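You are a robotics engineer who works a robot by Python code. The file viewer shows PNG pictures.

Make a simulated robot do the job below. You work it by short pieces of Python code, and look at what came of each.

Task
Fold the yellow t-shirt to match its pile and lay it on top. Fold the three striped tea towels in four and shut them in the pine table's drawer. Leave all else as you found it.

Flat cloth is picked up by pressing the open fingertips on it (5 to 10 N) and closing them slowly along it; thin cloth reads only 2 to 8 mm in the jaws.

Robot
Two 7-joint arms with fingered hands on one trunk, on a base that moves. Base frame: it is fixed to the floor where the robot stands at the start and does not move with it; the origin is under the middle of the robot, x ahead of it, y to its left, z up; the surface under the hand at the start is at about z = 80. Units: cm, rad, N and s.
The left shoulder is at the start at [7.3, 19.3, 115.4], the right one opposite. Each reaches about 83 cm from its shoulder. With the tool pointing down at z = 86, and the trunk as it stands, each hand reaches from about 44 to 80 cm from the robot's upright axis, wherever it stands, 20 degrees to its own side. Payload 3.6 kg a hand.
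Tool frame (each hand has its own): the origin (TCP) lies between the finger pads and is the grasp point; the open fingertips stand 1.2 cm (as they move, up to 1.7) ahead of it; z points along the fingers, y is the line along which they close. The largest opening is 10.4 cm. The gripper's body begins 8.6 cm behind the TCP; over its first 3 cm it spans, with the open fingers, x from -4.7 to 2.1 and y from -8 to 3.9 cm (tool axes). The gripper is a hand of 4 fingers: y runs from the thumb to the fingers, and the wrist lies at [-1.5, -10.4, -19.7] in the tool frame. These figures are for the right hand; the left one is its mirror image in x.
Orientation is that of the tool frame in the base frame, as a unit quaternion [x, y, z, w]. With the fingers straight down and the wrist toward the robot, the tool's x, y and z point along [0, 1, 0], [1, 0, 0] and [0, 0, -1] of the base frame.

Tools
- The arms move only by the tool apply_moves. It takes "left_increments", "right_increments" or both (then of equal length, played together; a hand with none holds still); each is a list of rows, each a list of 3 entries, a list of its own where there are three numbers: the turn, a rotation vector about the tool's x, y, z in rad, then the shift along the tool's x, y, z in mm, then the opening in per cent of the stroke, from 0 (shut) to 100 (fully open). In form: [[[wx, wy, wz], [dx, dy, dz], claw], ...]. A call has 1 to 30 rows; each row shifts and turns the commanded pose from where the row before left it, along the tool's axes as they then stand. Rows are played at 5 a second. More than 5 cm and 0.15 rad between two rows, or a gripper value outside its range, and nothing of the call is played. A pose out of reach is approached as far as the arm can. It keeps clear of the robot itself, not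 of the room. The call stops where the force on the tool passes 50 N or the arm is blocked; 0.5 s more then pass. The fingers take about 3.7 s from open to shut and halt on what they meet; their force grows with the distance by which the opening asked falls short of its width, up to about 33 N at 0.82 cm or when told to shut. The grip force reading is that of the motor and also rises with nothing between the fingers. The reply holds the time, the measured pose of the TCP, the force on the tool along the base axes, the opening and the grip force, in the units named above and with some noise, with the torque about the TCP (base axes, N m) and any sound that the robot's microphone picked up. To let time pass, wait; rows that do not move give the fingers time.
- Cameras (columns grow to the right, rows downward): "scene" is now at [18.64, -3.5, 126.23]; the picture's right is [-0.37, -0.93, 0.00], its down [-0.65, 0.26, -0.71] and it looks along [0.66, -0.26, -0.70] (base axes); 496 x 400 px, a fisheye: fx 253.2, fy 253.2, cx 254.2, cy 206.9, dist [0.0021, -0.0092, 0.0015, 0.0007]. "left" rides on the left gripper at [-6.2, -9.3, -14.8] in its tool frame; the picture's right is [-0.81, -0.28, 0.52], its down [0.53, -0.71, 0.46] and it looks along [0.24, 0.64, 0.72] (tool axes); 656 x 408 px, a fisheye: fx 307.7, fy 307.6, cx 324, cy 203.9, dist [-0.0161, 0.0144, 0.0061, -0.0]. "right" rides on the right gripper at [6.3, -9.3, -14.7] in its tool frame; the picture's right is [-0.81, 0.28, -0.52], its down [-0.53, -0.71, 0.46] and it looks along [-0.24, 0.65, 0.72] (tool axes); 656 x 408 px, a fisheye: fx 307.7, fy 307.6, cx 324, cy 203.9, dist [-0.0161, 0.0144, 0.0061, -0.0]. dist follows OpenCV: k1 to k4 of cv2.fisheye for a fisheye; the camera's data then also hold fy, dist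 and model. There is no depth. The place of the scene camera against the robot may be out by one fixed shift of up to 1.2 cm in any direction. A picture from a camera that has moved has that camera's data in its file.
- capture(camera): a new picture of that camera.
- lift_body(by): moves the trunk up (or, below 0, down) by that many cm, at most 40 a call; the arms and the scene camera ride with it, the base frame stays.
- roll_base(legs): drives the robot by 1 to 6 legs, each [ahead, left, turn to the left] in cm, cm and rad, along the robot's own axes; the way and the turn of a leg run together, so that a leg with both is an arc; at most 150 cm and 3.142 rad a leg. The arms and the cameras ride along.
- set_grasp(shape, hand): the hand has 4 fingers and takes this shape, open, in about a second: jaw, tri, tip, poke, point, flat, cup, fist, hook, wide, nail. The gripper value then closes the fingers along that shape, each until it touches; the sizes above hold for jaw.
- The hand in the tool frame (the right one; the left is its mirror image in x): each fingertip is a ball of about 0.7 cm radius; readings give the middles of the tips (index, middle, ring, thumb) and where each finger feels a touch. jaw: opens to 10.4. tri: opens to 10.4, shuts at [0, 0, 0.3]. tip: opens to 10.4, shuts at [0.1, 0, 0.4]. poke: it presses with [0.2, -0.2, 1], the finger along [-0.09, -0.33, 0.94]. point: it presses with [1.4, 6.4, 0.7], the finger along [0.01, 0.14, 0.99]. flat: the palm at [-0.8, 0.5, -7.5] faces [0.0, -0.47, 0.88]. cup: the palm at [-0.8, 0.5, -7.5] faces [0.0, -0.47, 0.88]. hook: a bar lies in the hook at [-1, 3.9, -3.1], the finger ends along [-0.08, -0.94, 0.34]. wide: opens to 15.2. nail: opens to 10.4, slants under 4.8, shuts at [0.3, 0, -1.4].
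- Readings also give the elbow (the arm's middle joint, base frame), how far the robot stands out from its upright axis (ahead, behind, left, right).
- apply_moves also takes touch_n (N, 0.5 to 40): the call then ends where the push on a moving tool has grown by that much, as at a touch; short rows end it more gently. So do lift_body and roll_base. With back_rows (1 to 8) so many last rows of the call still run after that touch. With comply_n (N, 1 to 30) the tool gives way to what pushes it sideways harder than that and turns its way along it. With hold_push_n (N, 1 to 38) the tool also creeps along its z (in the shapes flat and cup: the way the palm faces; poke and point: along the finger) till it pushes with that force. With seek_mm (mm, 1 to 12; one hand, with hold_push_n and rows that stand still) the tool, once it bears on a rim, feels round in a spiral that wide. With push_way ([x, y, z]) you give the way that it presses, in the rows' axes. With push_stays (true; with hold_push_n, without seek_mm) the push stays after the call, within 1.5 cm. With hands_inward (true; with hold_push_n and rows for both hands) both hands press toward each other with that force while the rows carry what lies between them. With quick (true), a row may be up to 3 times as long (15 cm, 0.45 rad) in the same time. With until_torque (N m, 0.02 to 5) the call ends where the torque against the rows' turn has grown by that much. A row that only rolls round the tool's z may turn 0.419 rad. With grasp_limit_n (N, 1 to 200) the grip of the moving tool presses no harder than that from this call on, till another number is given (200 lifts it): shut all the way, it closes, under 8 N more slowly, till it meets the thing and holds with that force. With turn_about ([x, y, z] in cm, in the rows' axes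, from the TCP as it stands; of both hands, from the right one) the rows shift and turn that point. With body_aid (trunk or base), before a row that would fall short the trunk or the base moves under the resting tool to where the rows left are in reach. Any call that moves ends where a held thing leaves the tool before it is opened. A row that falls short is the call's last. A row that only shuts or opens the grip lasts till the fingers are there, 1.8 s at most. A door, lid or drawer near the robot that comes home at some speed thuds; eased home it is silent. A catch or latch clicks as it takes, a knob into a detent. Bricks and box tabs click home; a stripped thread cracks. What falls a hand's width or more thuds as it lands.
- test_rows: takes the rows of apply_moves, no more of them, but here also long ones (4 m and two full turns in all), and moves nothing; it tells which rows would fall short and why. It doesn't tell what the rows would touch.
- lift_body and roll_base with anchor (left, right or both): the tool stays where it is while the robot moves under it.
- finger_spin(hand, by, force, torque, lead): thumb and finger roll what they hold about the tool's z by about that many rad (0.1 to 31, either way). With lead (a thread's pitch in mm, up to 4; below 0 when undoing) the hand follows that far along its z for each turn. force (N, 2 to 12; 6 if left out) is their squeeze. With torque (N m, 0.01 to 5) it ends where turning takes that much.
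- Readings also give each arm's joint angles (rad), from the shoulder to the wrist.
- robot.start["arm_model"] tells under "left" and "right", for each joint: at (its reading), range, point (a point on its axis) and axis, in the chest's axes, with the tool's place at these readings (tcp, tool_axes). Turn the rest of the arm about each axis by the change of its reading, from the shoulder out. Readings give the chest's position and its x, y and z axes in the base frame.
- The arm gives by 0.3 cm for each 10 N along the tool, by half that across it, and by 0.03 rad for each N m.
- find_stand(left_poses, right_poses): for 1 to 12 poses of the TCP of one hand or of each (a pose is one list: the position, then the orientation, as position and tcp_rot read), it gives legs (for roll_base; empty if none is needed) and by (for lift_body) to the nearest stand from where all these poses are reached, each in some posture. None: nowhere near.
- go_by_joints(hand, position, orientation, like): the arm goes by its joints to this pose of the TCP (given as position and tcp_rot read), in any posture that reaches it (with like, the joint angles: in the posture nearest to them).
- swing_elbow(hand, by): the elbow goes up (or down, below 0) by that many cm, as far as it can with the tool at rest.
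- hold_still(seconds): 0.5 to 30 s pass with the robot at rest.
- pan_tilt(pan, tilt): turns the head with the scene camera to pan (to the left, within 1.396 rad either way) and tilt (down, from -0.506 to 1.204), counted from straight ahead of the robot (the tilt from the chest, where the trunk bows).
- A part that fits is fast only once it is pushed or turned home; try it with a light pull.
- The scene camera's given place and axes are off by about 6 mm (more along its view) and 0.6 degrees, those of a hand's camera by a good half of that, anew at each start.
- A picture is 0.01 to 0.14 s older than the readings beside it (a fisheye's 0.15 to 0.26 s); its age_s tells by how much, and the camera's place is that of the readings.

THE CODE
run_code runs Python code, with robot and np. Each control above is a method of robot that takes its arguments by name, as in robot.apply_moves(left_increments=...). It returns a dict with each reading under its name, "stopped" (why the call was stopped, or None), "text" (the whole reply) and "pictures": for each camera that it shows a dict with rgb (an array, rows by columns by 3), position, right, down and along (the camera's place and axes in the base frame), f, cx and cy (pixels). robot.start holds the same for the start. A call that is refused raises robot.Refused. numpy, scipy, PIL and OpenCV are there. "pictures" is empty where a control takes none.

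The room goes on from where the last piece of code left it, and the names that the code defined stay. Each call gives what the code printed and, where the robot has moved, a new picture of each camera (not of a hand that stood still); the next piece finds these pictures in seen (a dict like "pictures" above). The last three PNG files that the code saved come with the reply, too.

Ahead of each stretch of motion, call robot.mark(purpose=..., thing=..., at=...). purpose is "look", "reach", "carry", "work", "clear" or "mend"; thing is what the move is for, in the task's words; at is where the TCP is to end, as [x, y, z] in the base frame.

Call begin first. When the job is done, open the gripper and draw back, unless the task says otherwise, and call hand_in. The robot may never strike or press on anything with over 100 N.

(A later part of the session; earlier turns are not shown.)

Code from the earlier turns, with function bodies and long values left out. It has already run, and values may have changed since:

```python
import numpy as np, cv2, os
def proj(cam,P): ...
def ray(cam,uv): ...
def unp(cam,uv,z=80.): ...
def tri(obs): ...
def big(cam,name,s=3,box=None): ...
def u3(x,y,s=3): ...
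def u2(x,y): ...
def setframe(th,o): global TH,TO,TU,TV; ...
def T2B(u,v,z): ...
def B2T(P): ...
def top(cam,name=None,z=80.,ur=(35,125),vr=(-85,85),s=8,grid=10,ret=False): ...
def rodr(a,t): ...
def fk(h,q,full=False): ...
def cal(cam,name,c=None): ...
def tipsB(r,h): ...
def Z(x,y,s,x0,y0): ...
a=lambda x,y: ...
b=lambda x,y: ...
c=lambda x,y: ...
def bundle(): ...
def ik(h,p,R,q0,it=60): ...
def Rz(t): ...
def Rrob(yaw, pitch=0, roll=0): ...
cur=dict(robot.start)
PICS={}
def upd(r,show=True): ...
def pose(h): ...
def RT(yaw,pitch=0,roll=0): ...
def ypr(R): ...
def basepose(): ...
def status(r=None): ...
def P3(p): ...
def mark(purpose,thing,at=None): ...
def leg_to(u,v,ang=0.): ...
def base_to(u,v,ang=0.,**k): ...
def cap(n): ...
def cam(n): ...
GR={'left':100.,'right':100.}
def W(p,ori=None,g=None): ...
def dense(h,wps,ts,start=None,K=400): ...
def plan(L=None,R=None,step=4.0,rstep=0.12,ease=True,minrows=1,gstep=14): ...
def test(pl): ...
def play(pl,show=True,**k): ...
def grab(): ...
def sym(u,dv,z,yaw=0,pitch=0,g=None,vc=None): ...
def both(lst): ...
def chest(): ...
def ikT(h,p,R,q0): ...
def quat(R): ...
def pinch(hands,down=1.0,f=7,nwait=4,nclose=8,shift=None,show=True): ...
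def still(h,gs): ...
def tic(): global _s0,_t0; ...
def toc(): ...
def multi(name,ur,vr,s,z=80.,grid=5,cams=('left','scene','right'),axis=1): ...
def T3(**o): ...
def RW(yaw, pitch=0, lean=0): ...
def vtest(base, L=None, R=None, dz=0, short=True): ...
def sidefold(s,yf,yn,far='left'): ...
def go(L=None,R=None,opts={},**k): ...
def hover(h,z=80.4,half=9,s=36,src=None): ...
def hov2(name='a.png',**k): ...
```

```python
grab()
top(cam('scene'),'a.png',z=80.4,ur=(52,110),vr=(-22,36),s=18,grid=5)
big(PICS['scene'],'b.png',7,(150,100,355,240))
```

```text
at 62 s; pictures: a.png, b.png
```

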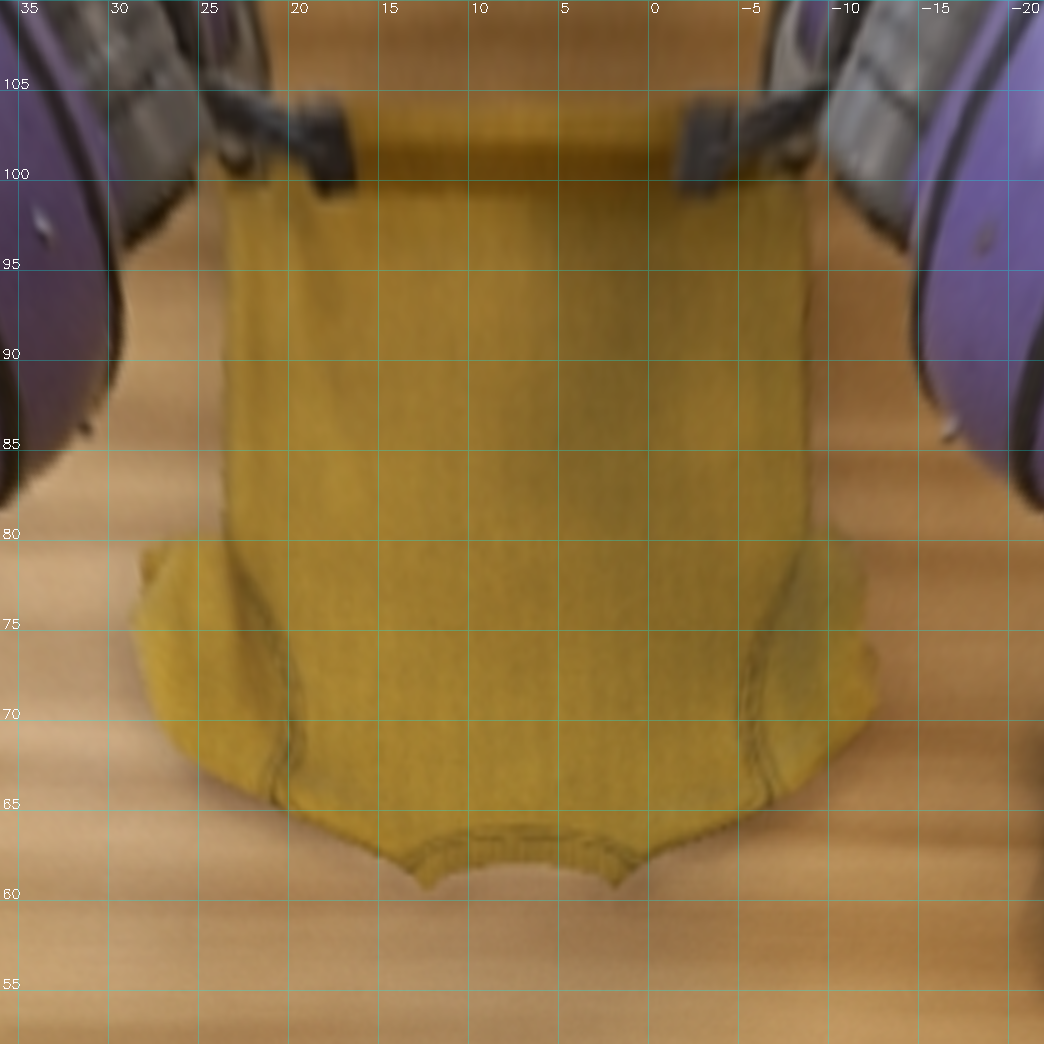

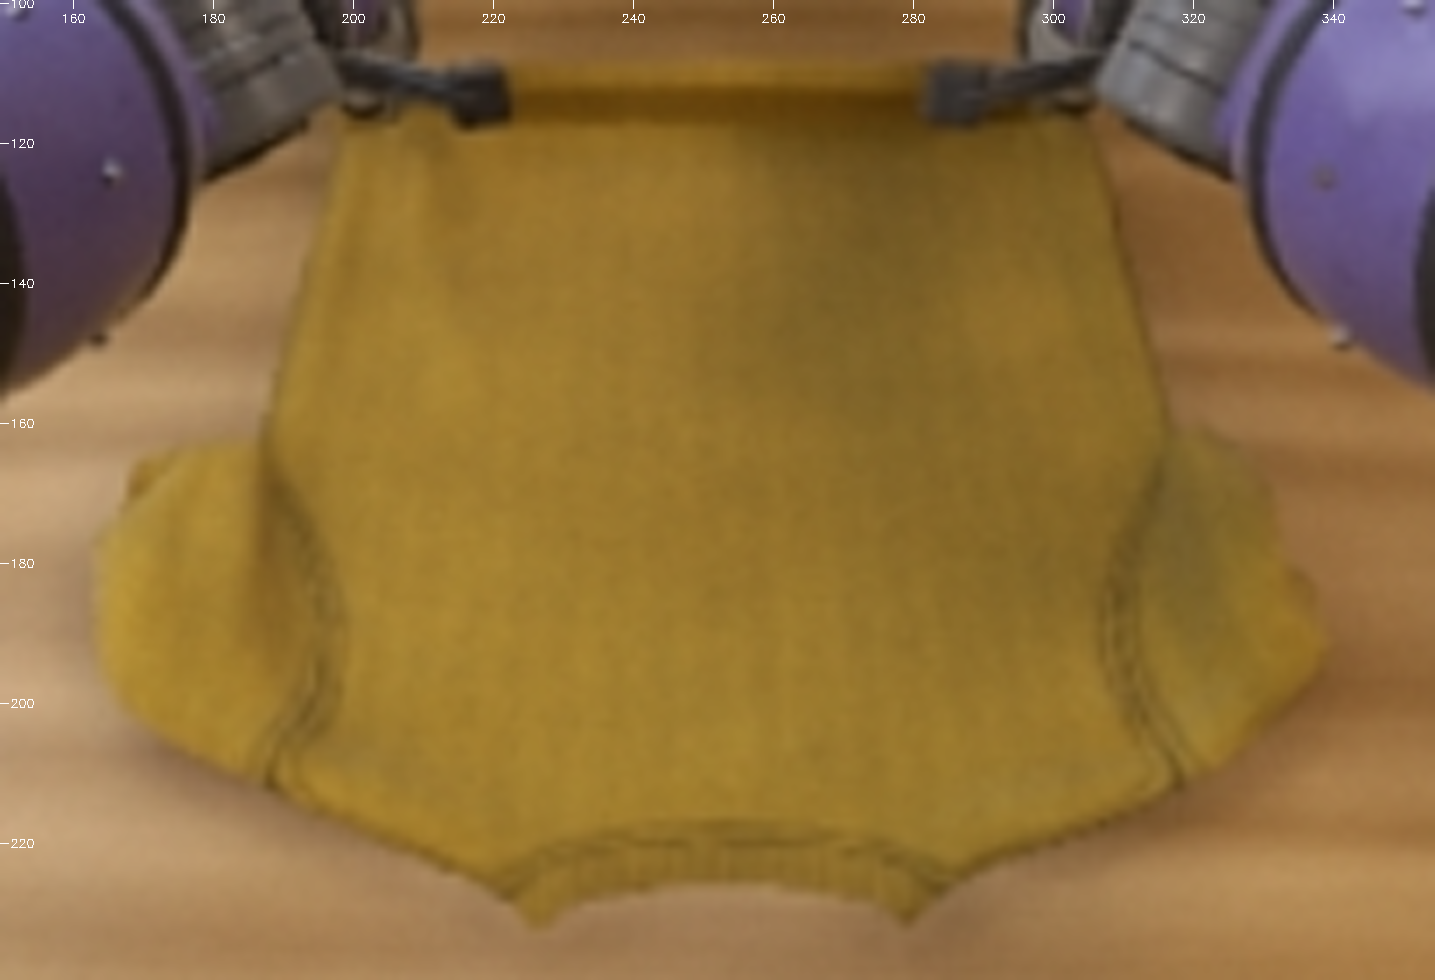

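```python
vc=7.3
def sidefold(s,yf,yn,pf=40):
    # s=+1: left panel, right hand far, left hand near
    def F_(p): return RT(s*yf,p)
    F=[W((100,vc+s*12,92),F_(0)),W((102.5,vc+s*13.8,81),F_(3)),W((102.5,vc+s*9,87),F_(pf/2)),W((102.5,vc+s*3.4,83),F_(pf))]
    N=[W((72,vc+s*19,95),RT(-s*yn)),W((72,vc+s*19,81),RT(-s*yn)),W((72,vc+s*9,91),RT(-s*yn,-10)),W((72,vc-s*1,83),RT(-s*yn,-20))]
    return dict(R=F,L=N) if s>0 else dict(L=F,R=N)
for base in [(30,vc-6,0.3),(30,vc-12,0.4),(30,vc-18,0.55),(33,vc-8,0.4),(30,vc,0.3)]:
    for yf,yn in [(45,60),(60,70),(45,45)]:
        print(base,yf,yn,vtest(base,**sidefold(1,yf,yn)))
```

```text
(30, 1.2999999999999998, 0.3) 45 60 right hand would fall short: row 2 (row 2: the arm is stretched; short by 1.9 cm and 0.0 rad; another posture of the arm reaches the last pose; with body_aid the robot looks for a place from which the rows are in reach)
(30, 1.2999999999999998, 0.3) 60 70 right hand would fall short: row 2, 3 (row 2: the arm is stretched; short by 6.3 cm and 0.035 rad; another posture of the arm reaches the last pose; with body_aid the robot looks for a place from which the rows are in reach)
(30, 1.2999999999999998, 0.3) 45 45 right hand would fall short: row 2 (row 2: the arm is stretched; short by 1.9 cm and 0.0 rad; another posture of the arm reaches the last pose; with body_aid the robot looks for a place from which the rows are in reach)
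(30, -4.7, 0.4) 45 60 right hand would fall short: row 2 (row 2: the arm is stretched; short by 4.3 cm and 0.017 rad; another posture of the arm reaches the last pose; with body_aid the robot looks for a place from which the rows are in reach)
(30, -4.7, 0.4) 60 70 right hand would fall short: row 2, 3 (row 2: the arm is stretched; short by 8.4 cm and 0.035 rad; another posture of the arm reaches the last pose; with body_aid the robot looks for a place from which the rows are in reach)
(30, -4.7, 0.4) 45 45 right hand would fall short: row 2 (row 2: the arm is stretched; short by 4.3 cm and 0.017 rad; another posture of the arm reaches the last pose; with body_aid the robot looks for a place from which the rows are in reach)
(30, -10.7, 0.55) 45 60 right hand would fall short: row 2 (row 2: the arm is stretched; short by 5.1 cm and 0.017 rad; another posture of the arm reaches the last pose; with body_aid the robot looks for a place from which the rows are in reach)
(30, -10.7, 0.55) 60 70 right hand would fall short: row 2, 3 (row 2: the arm is stretched; short by 9.0 cm and 0.035 rad; another posture of the arm reaches the last pose; with body_aid the robot looks for a place from which the rows are in reach)
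(30, -10.7, 0.55) 45 45 right hand would fall short: row 2 (row 2: the arm is stretched; short by 5.1 cm and 0.017 rad; another posture of the arm reaches the last pose; with body_aid the robot looks for a place from which the rows are in reach)
(33, -0.7000000000000002, 0.4) 45 60 every row is in reach
(33, -0.7000000000000002, 0.4) 60 70 every row is in reach
(33, -0.7000000000000002, 0.4) 45 45 every row is in reach
(30, 7.3, 0.3) 45 60 every row is in reach
(30, 7.3, 0.3) 60 70 right hand would fall short: row 2 (row 2: the arm is stretched; short by 0.6 cm and 0.0 rad; another posture of the arm reaches the last pose; with body_aid the robot looks for a place from which the rows are in reach)
(30, 7.3, 0.3) 45 45 every row is in reach
at 62 s; pictures: scene
```

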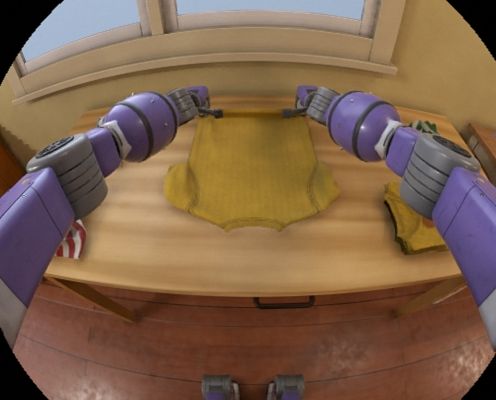

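```python
def pre(w,base,dz=0):
    # waypoint wanted after a base move to `base`, expressed for the present stance
    u0,v0,a0=basepose(); M=Rz(a0-base[2]); q,o,g=w
    Ro=o if isinstance(o,np.ndarray) and o.shape==(3,3) else RT(*o)
    return W(B2T(P3((u0,v0,0))+M@(P3(q)-P3((base[0],base[1],dz)))),M@Ro,g)
tic()
mark('clear','yellow t-shirt',(82,-6,95))
B=(31,7.3,0.35)
go(L=[W((99.2,21,82.6),None,25),W((99.2,21,86),None,42),W((88,19,94),RT(-25,10),42),pre(W((72,29,95),RT(-60),45),B)],
   R=[W((99.2,-6.7,82.6),None,25),W((99.2,-6.7,86),None,42),W((92,-7,93),RT(10,10),42),pre(W((96,17,94),RT(45,3),36),B)],gstep=7)
mark('reach','yellow t-shirt',(96,17,94))
base_to(*B)
toc()
```

```text
L [63.9 13.5 94.9] ypr [-80.  -0.   0.] w 4.61 gf 0.1 F [0.  0.  0.1] q [2.03, 0.86, -1.53, 1.96, 1.75, -0.97, -0.36] elb [ 48.  48. 114.]
  R [82.5 -6.  94. ] ypr [25.  3. -0.] w 3.72 gf 0.0 F [-0.4  0.1  0. ] q [2.0, 0.73, -1.52, 1.53, 1.22, -0.93, 0.46] elb [ 51. -31. 114.]
  base [1.7937e+01 7.1400e+00 1.0000e-03] t 66.4 chest [ 23.6   7.2 116.4]
  L [71.6 29.  94.9] ypr [-60.  -0.   0.] w 4.61 gf 0.0 F [-0.1 -0.3  0. ] q [2.03, 0.86, -1.53, 1.96, 1.75, -0.97, -0.36] elb [ 44.  56. 114.]
  R [95.7 17.1 94.1] ypr [45.  3. -0.] w 3.74 gf 0.0 F [-0.3 -0.1  0.5] q [2.0, 0.73, -1.52, 1.53, 1.22, -0.93, 0.46] elb [ 74. -17. 114.]
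  base [30.868  7.038  0.354] t 68.5 chest [ 35.9   9.1 116.4]
wall 60 s for sim 6.9 s; now 03:10
at 68 s; pictures: scene, right, left
```

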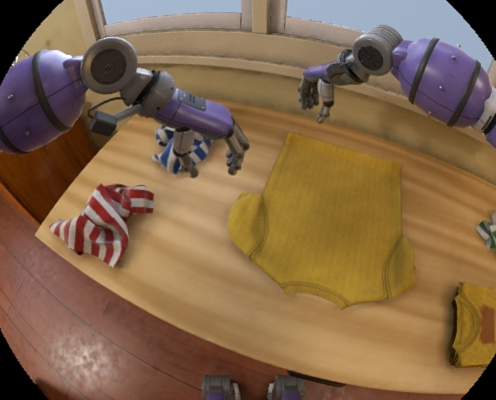

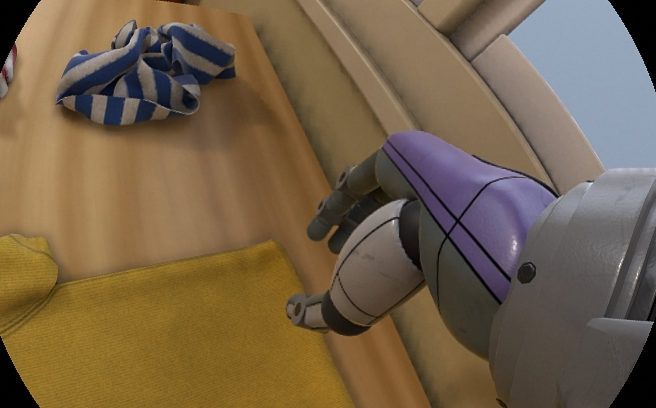

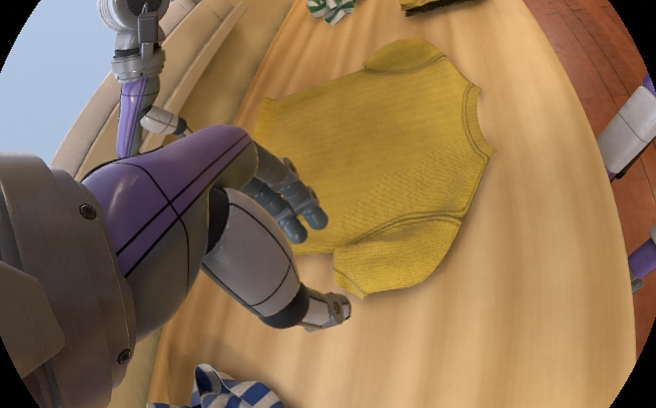

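```python
grab()
multi('a.png',(55,110),(-17,33),10,z=80.4)
big(PICS['right'],'b.png',4,(0,200,370,408)); big(PICS['left'],'c.png',6,(290,130,510,320))
P4=dict(PICS)
```

```text
at 68 s; pictures: a.png, b.png, c.png
```

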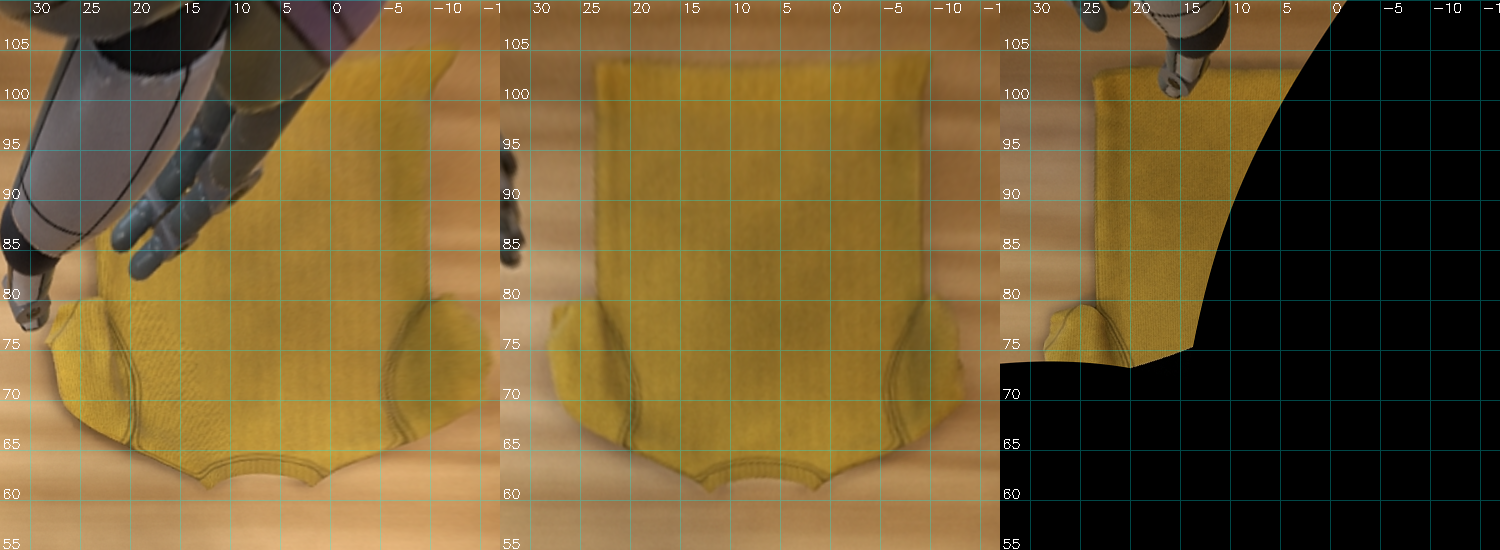

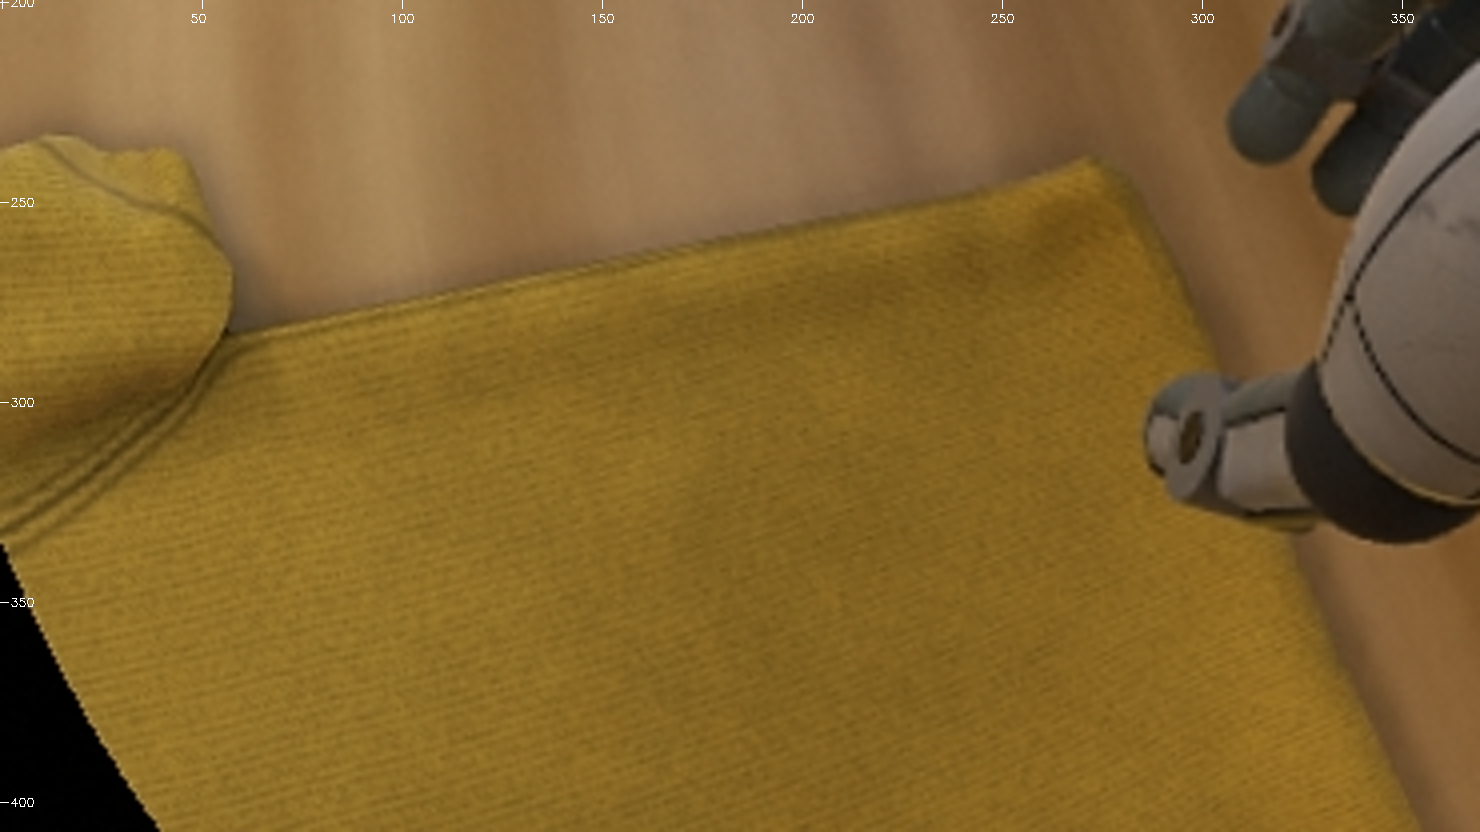

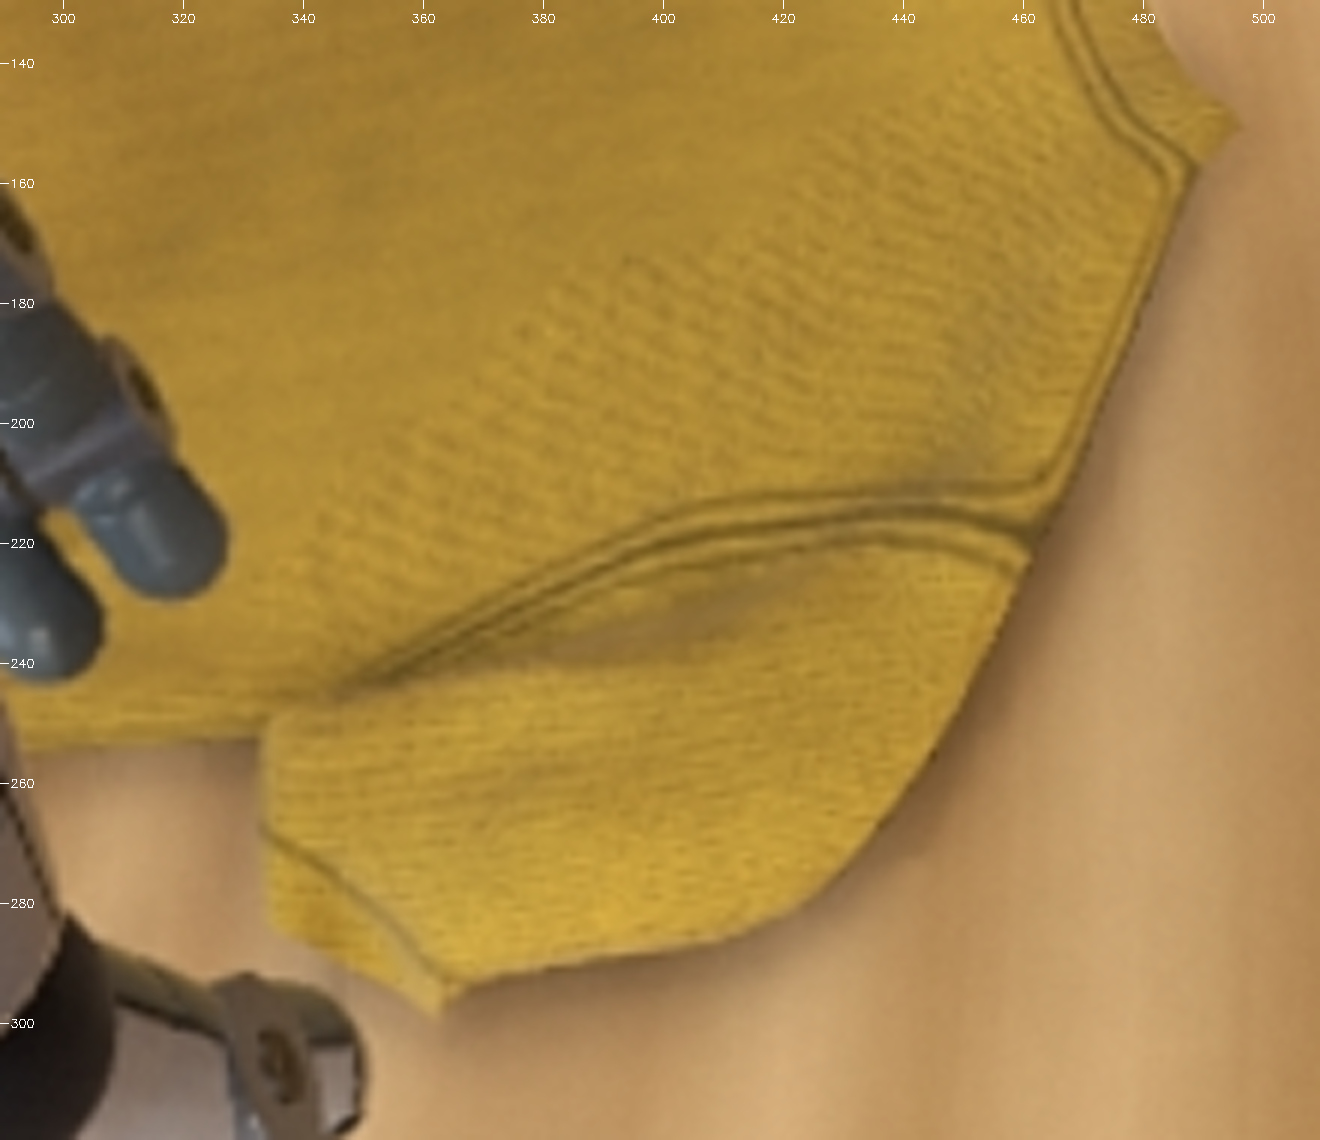

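```python
tic()
mark('reach','yellow t-shirt',(99,21.2,83))
go(L=[W((71.5,27,89),RT(-72,0),42),W((71.3,26.2,84),RT(-75,0),42)],R=[W((98.5,20.5,88),RT(60,3),32),W((98.8,21.2,83.2),RT(63,3),30)])
toc()
```

```text
L [71.4 26.2 84. ] ypr [-75.  -0.  -0.] w 4.4 gf 0.1 F [0.  0.  0.1] q [1.82, 0.73, -1.6, 1.8, 1.76, -0.9, -0.74] elb [ 47.  54. 109.]
  R [98.8 21.2 83.1] ypr [63.  3.  0.] w 2.86 gf 0.0 F [-0.3 -0.2  0.6] q [1.78, 0.47, -1.42, 0.99, 1.56, -0.76, -0.33] elb [ 74. -10. 107.]
  base [30.887  7.045  0.354] t 69.9 chest [ 36.    9.2 116.3]
wall 11 s for sim 1.4 s; now 03:13
at 70 s; pictures: scene, right, left
```

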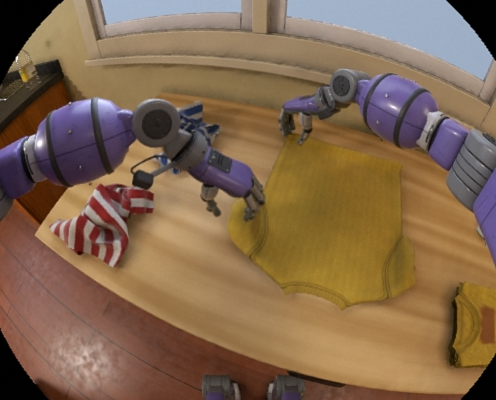

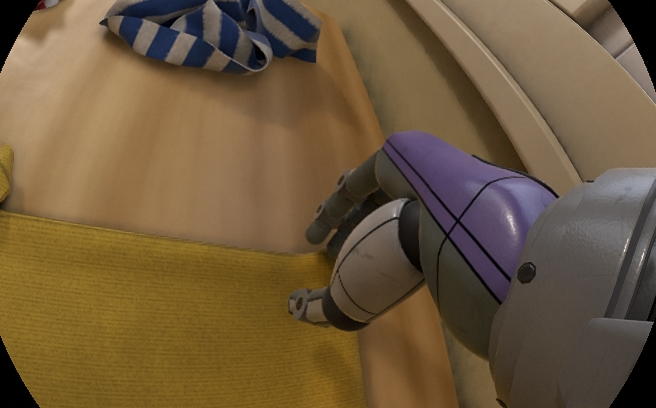

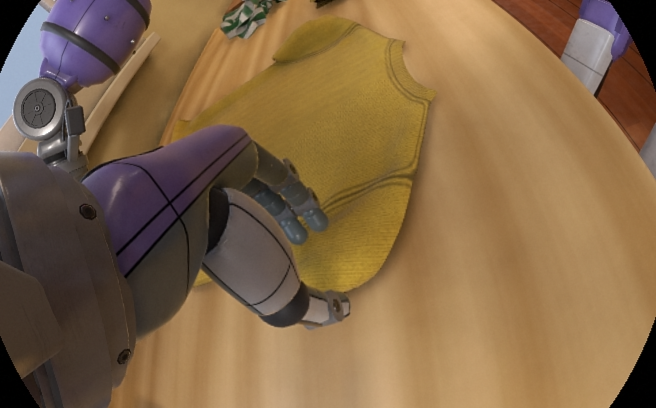

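```python
grab(); hov2(z=81)
```

```text
at 70 s; pictures: a.png
```

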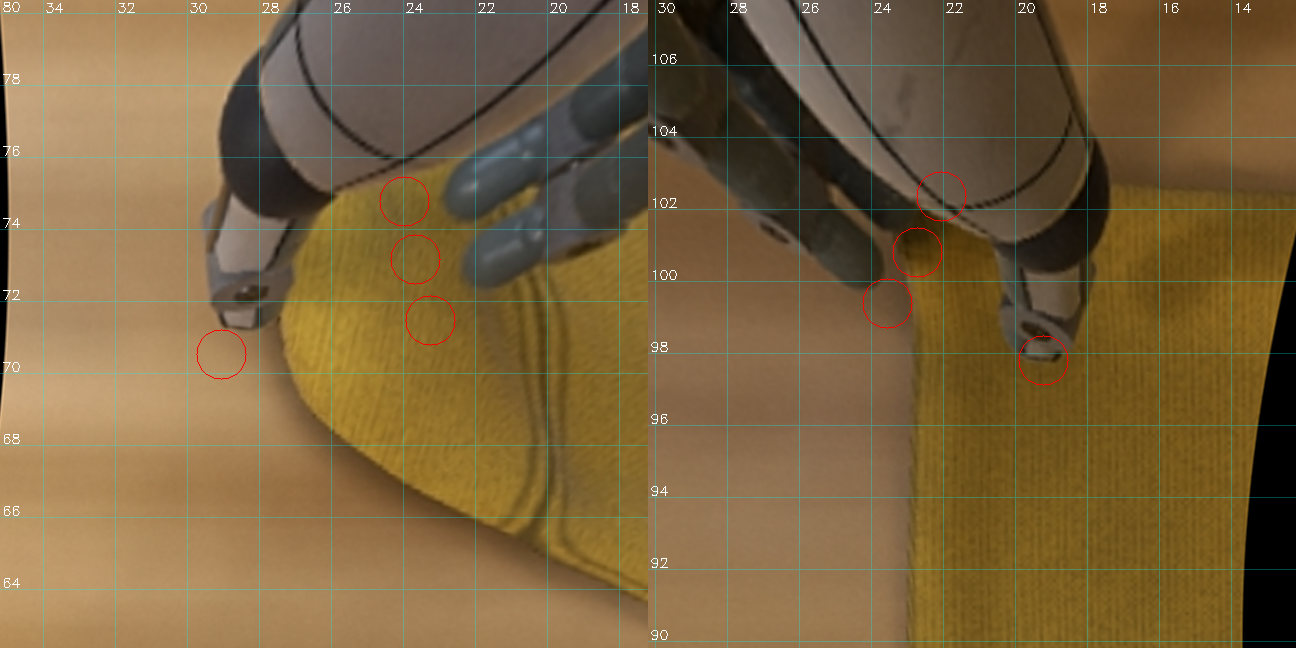

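```python
def pinch(hands,down=1.0,f=7,nwait=2,nclose=8,shift=None,dp=None,show=True,tail=1):
    pl={}
    for h in hands:
        g=GR[h]; dn=down[h] if isinstance(down,dict) else down
        a=-np.radians((dp or {}).get(h,0))/2
        rows=[[[a,0,0],[0,0,dn*5],g],[[a,0,0],[0,0,dn*5],g]]+[[[0,0,0],[0,0,0],g]]*nwait
        sh=0 if shift is None else shift.get(h,0)
        rows+=[[[0,0,0],[0,sh*10/nclose,0],round(g*(1-(i+1)/nclose),1)] for i in range(nclose)]+[[[0,0,0],[0,0,0],0]]*tail
        pl[h+'_increments']=rows
    r=play(pl,show,hold_push_n=f)
    for h in hands: print(h,cur[h+'_fingertips'])
    return r
tic()
mark('work','yellow t-shirt',(71.8,24.4,81.3))
r=pinch(['left','right'],{'left':2.3,'right':1.7},shift={'left':1.6,'right':-1.0},dp={'left':5}); toc()
```

```text
L [71.8 24.6 81.1] ypr [-75.   5.   0.] w 1.4 gf 11.8 F [-0.5  0.6  8.2] q [1.7, 0.71, -1.56, 1.74, 1.79, -0.82, -0.86] elb [ 47.  53. 106.]
  R [98.6 20.7 81.1] ypr [63.  3. -0.] w 0.99 gf 12.2 F [0.7 1.8 8. ] q [1.73, 0.48, -1.41, 0.98, 1.54, -0.72, -0.36] elb [ 74. -10. 106.]
  base [30.887  7.045  0.354] t 73.0 chest [ 35.9   9.2 116.3]
left [[-0.58, 0.94, 0.24], [1.09, 1.1, 0.22], [2.71, 0.94, -0.09], [-0.13, -0.58, -0.04]]
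right [[0.57, 0.99, 0.38], [-1.15, 0.89, 0.24], [-2.73, 0.8, -0.04], [0.11, -0.28, -0.03]]
wall 83 s for sim 3.1 s; now 03:14
at 73 s; pictures: scene, right, left
```

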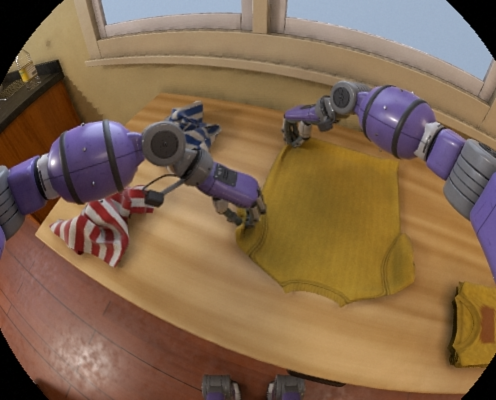

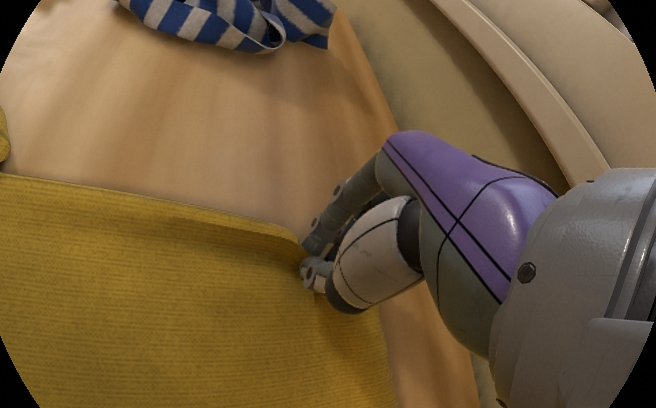

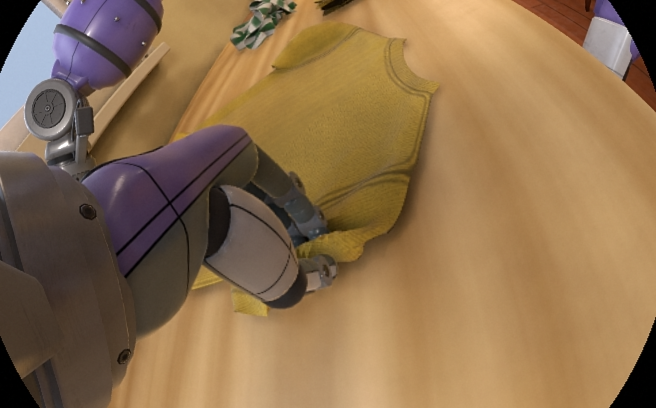

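```python
tic()
mark('work','yellow t-shirt',(71.8,8.5,83))
go(L=[W((71.8,22,85.8),RT(-77,0)),W((71.8,16.5,88.2),RT(-80,-8)),W((71.8,11.5,86.3),RT(-83,-18)),W((71.8,8.5,83),RT(-85,-25))],
   R=[W((98.7,19.5,83.6),RT(65,10)),W((98.8,17,85),RT(70,22)),W((98.9,14.8,84.3),RT(75,33)),W((99,12.8,83),RT(78,40))],step=2.0,rstep=0.09)
toc()
```

```text
L [71.7  8.5 82.6] ypr [-85. -25.  -0.] w 0.95 gf 12.2 F [-0.1 -0.1 -0.2] q [1.98, -0.02, -1.79, 1.54, 1.52, -1.16, -0.27] elb [ 61.  35. 111.]
  R [98.9 12.6 82.5] ypr [77. 40.  1.] w 0.83 gf 11.8 F [-1.1  0.   0. ] q [1.3, 0.6, -0.7, 0.84, 2.3, -0.96, -1.62] elb [ 69. -16.  98.]
  base [30.887  7.045  0.354] t 76.8 chest [ 36.    9.2 116.3]
wall 108 s for sim 3.8 s; now 03:17
at 77 s; pictures: scene, right, left
```

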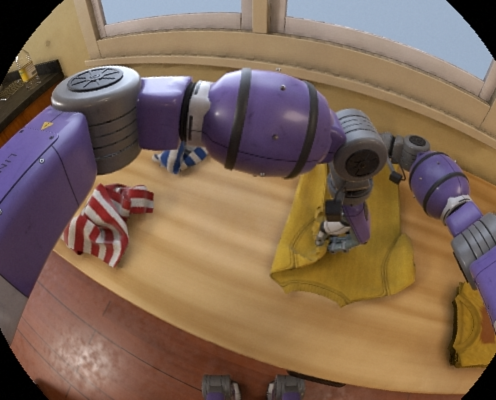

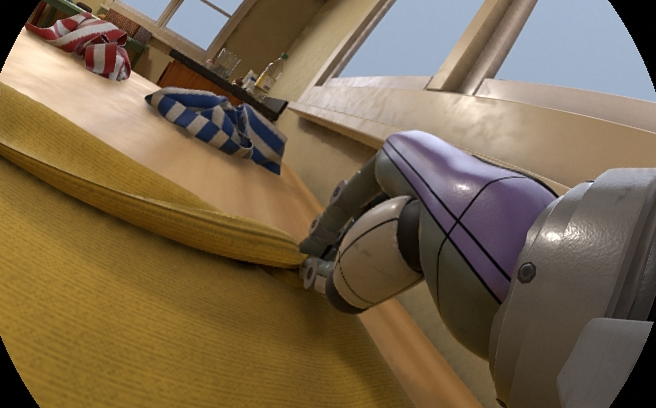

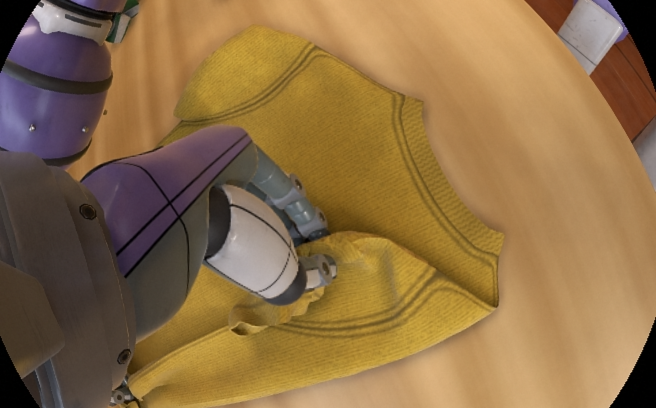

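```python
grab()
multi('a.png',(55,110),(-17,28),11,z=80.8)
```

```text
at 77 s; pictures: a.png
```

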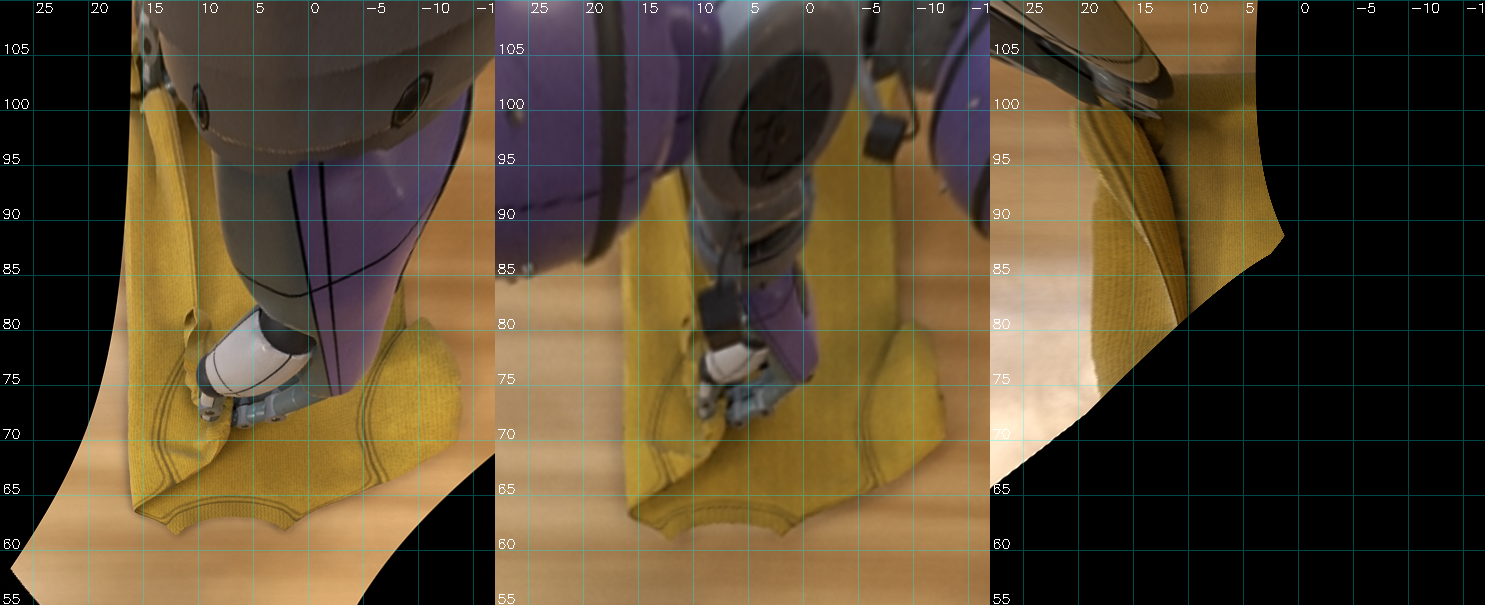

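```python
tic()
mark('clear','yellow t-shirt',(72,4,93))
go(L=[W((71.7,7.5,82.6),RT(-85,-25),0),W((71.7,6.3,82.7),RT(-85,-20),24),W((71.7,3.0,82.9),RT(-85,-10),30),W((71.7,0.5,84.5),RT(-85,-5),34),W((70,6,94),RT(-75,0),40)],
   R=[W((99,11.5,82.4),RT(77,38),0),W((99,10.2,82.4),RT(77,30),20),W((99,6.8,82.5),RT(75,12),22),W((99,4,84),RT(70,5),26),W((97,-4,94),RT(45,0),36)],step=2.2,rstep=0.11,gstep=6)
toc()
```

```text
L [70.   6.  94.1] ypr [-75.   0.   0.] w 4.0 gf 0.0 F [ 0.3 -0.3 -0.1] q [1.93, 0.26, -1.48, 1.91, 1.47, -1.02, -0.02] elb [ 58.  43. 111.]
  R [97.  -4.  94.1] ypr [45.  0. -0.] w 3.58 gf 0.0 F [-0.4 -0.1  0.2] q [1.74, 1.17, -1.18, 1.57, 1.48, -1.01, -0.07] elb [ 67. -29. 112.]
  base [30.887  7.045  0.354] t 81.4 chest [ 36.    9.2 116.4]
wall 97 s for sim 4.6 s; now 03:19
at 81 s; pictures: scene, right, left
```

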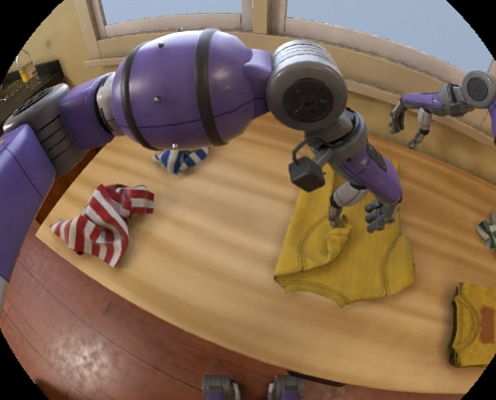

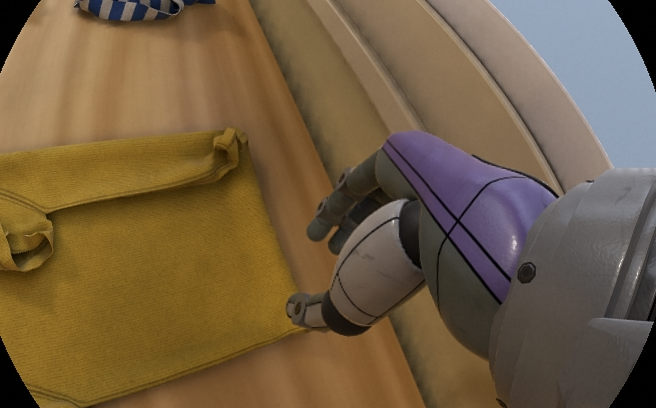

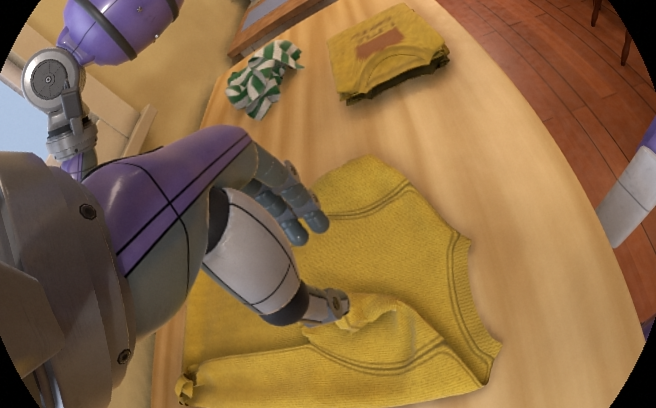

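```python
grab()
multi('a.png',(55,110),(-17,28),11,z=80.8)
big(PICS['right'],'b.png',5,(0,110,290,300)); big(PICS['left'],'c.png',4,(160,270,510,408))
```

```text
at 81 s; pictures: a.png, b.png, c.png
```

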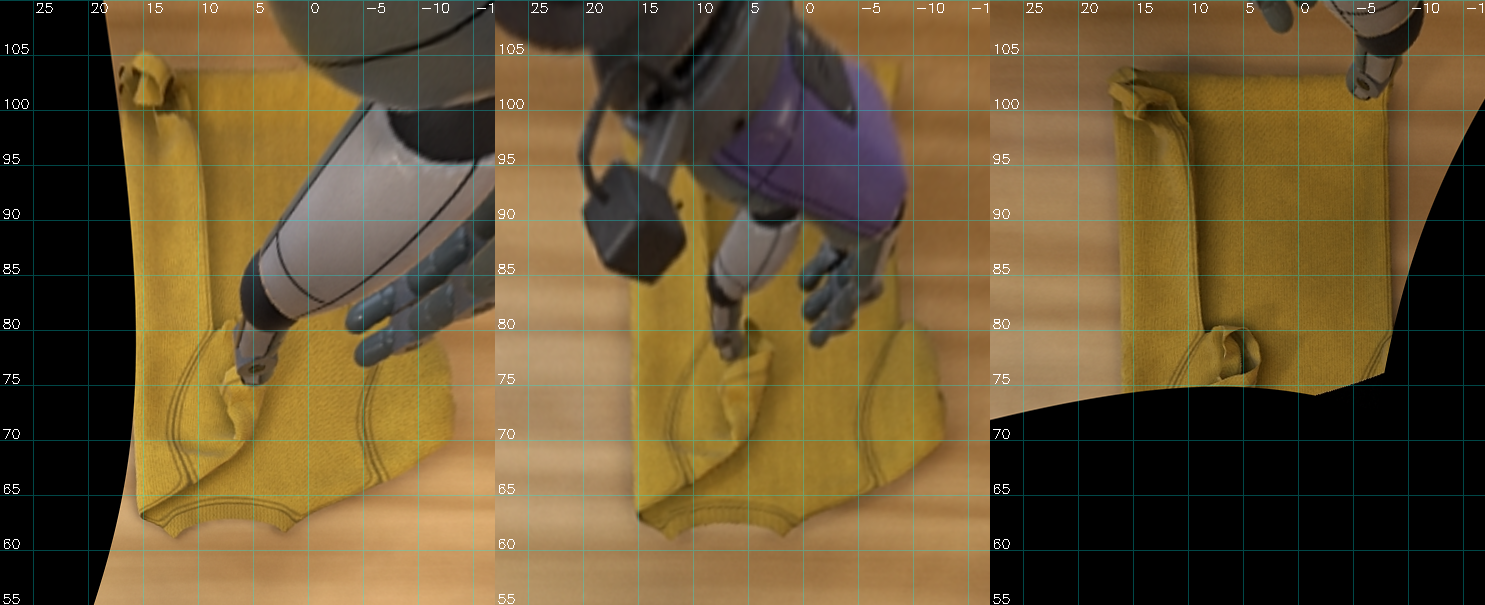

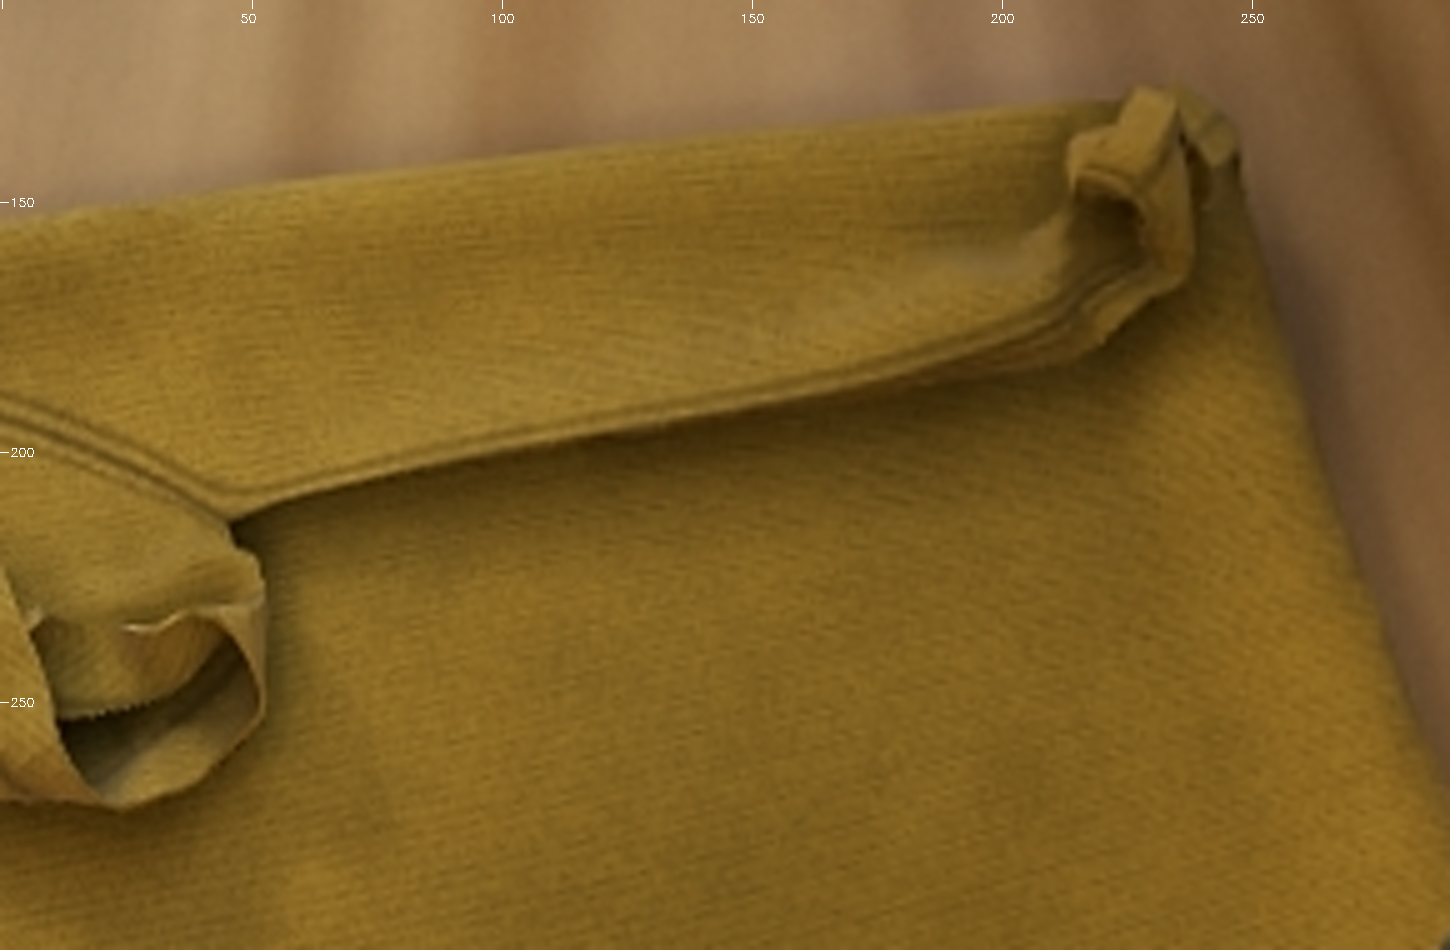

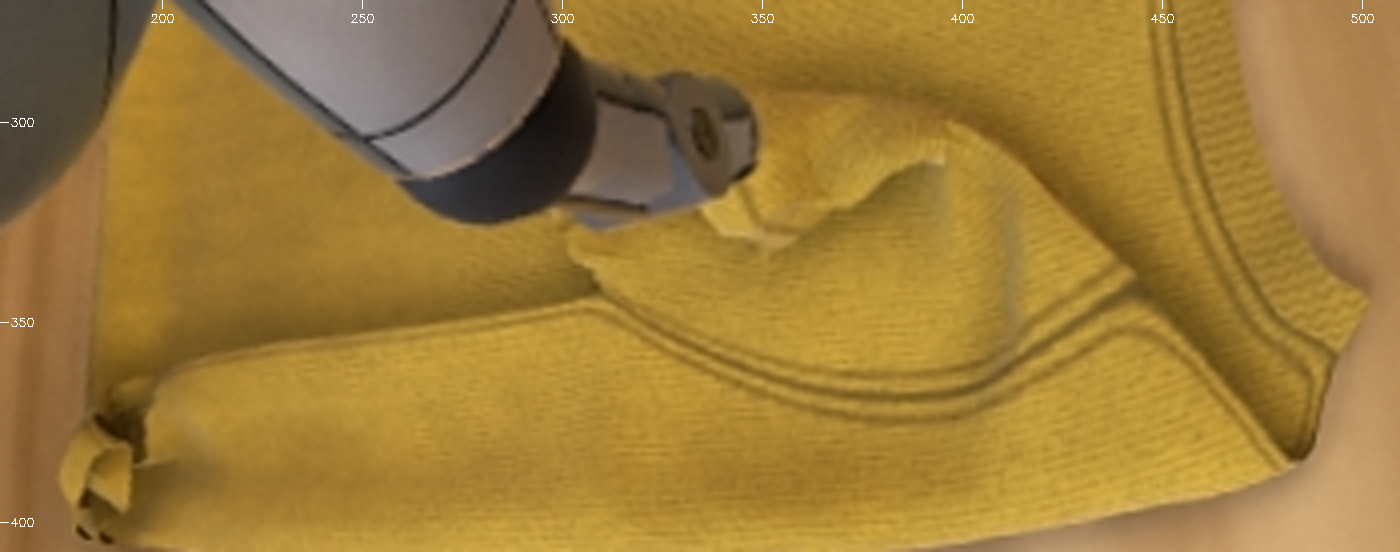

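```python
tic()
B=(31,7.3,-0.35)
mark('reach','yellow t-shirt',(95,-3,95))
go(L=[W((76,28,96),RT(-40,0),36),pre(W((95,-3,96),RT(-50,3),32),B)],R=[W((86,0,96),RT(65,0),40),pre(W((72,-14,95),RT(60,0),44),B)],step=4.5,rstep=0.14)
base_to(*B)
toc()
```

```text
L [86.5 40.6 95.9] ypr [-10.   3.  -0.] w 3.42 gf 0.1 F [ 0.2 -0.2  0. ] q [1.96, 0.71, -1.4, 1.52, 1.28, -0.99, 0.32] elb [ 48.  54. 113.]
  R [75.8 17.4 95. ] ypr [100.  -0.   0.] w 4.41 gf 0.0 F [-0.3 -0.5  0.2] q [1.81, 0.83, -1.24, 1.96, 1.65, -1.14, -0.34] elb [ 73. -20. 110.]
  base [30.887  7.045  0.354] t 84.3 chest [ 36.    9.2 116.3]
  L [94.6 -4.5 95.9] ypr [-52.   3.   0.] w 3.42 gf 0.1 F [-0.1 -0.  -0.1] q [1.96, 0.72, -1.4, 1.52, 1.27, -0.99, 0.32] elb [ 75.  31. 113.]
  R [ 71.2 -14.8  95. ] ypr [59. -0.  0.] w 4.41 gf 0.1 F [-0.3  0.3  0.1] q [1.81, 0.83, -1.24, 1.96, 1.65, -1.14, -0.34] elb [ 44. -41. 110.]
  base [30.78   7.421 -0.372] t 86.7 chest [ 36.    5.5 116.3]
wall 6 s for sim 5.3 s; now 03:20
at 87 s; pictures: scene, right, left
```

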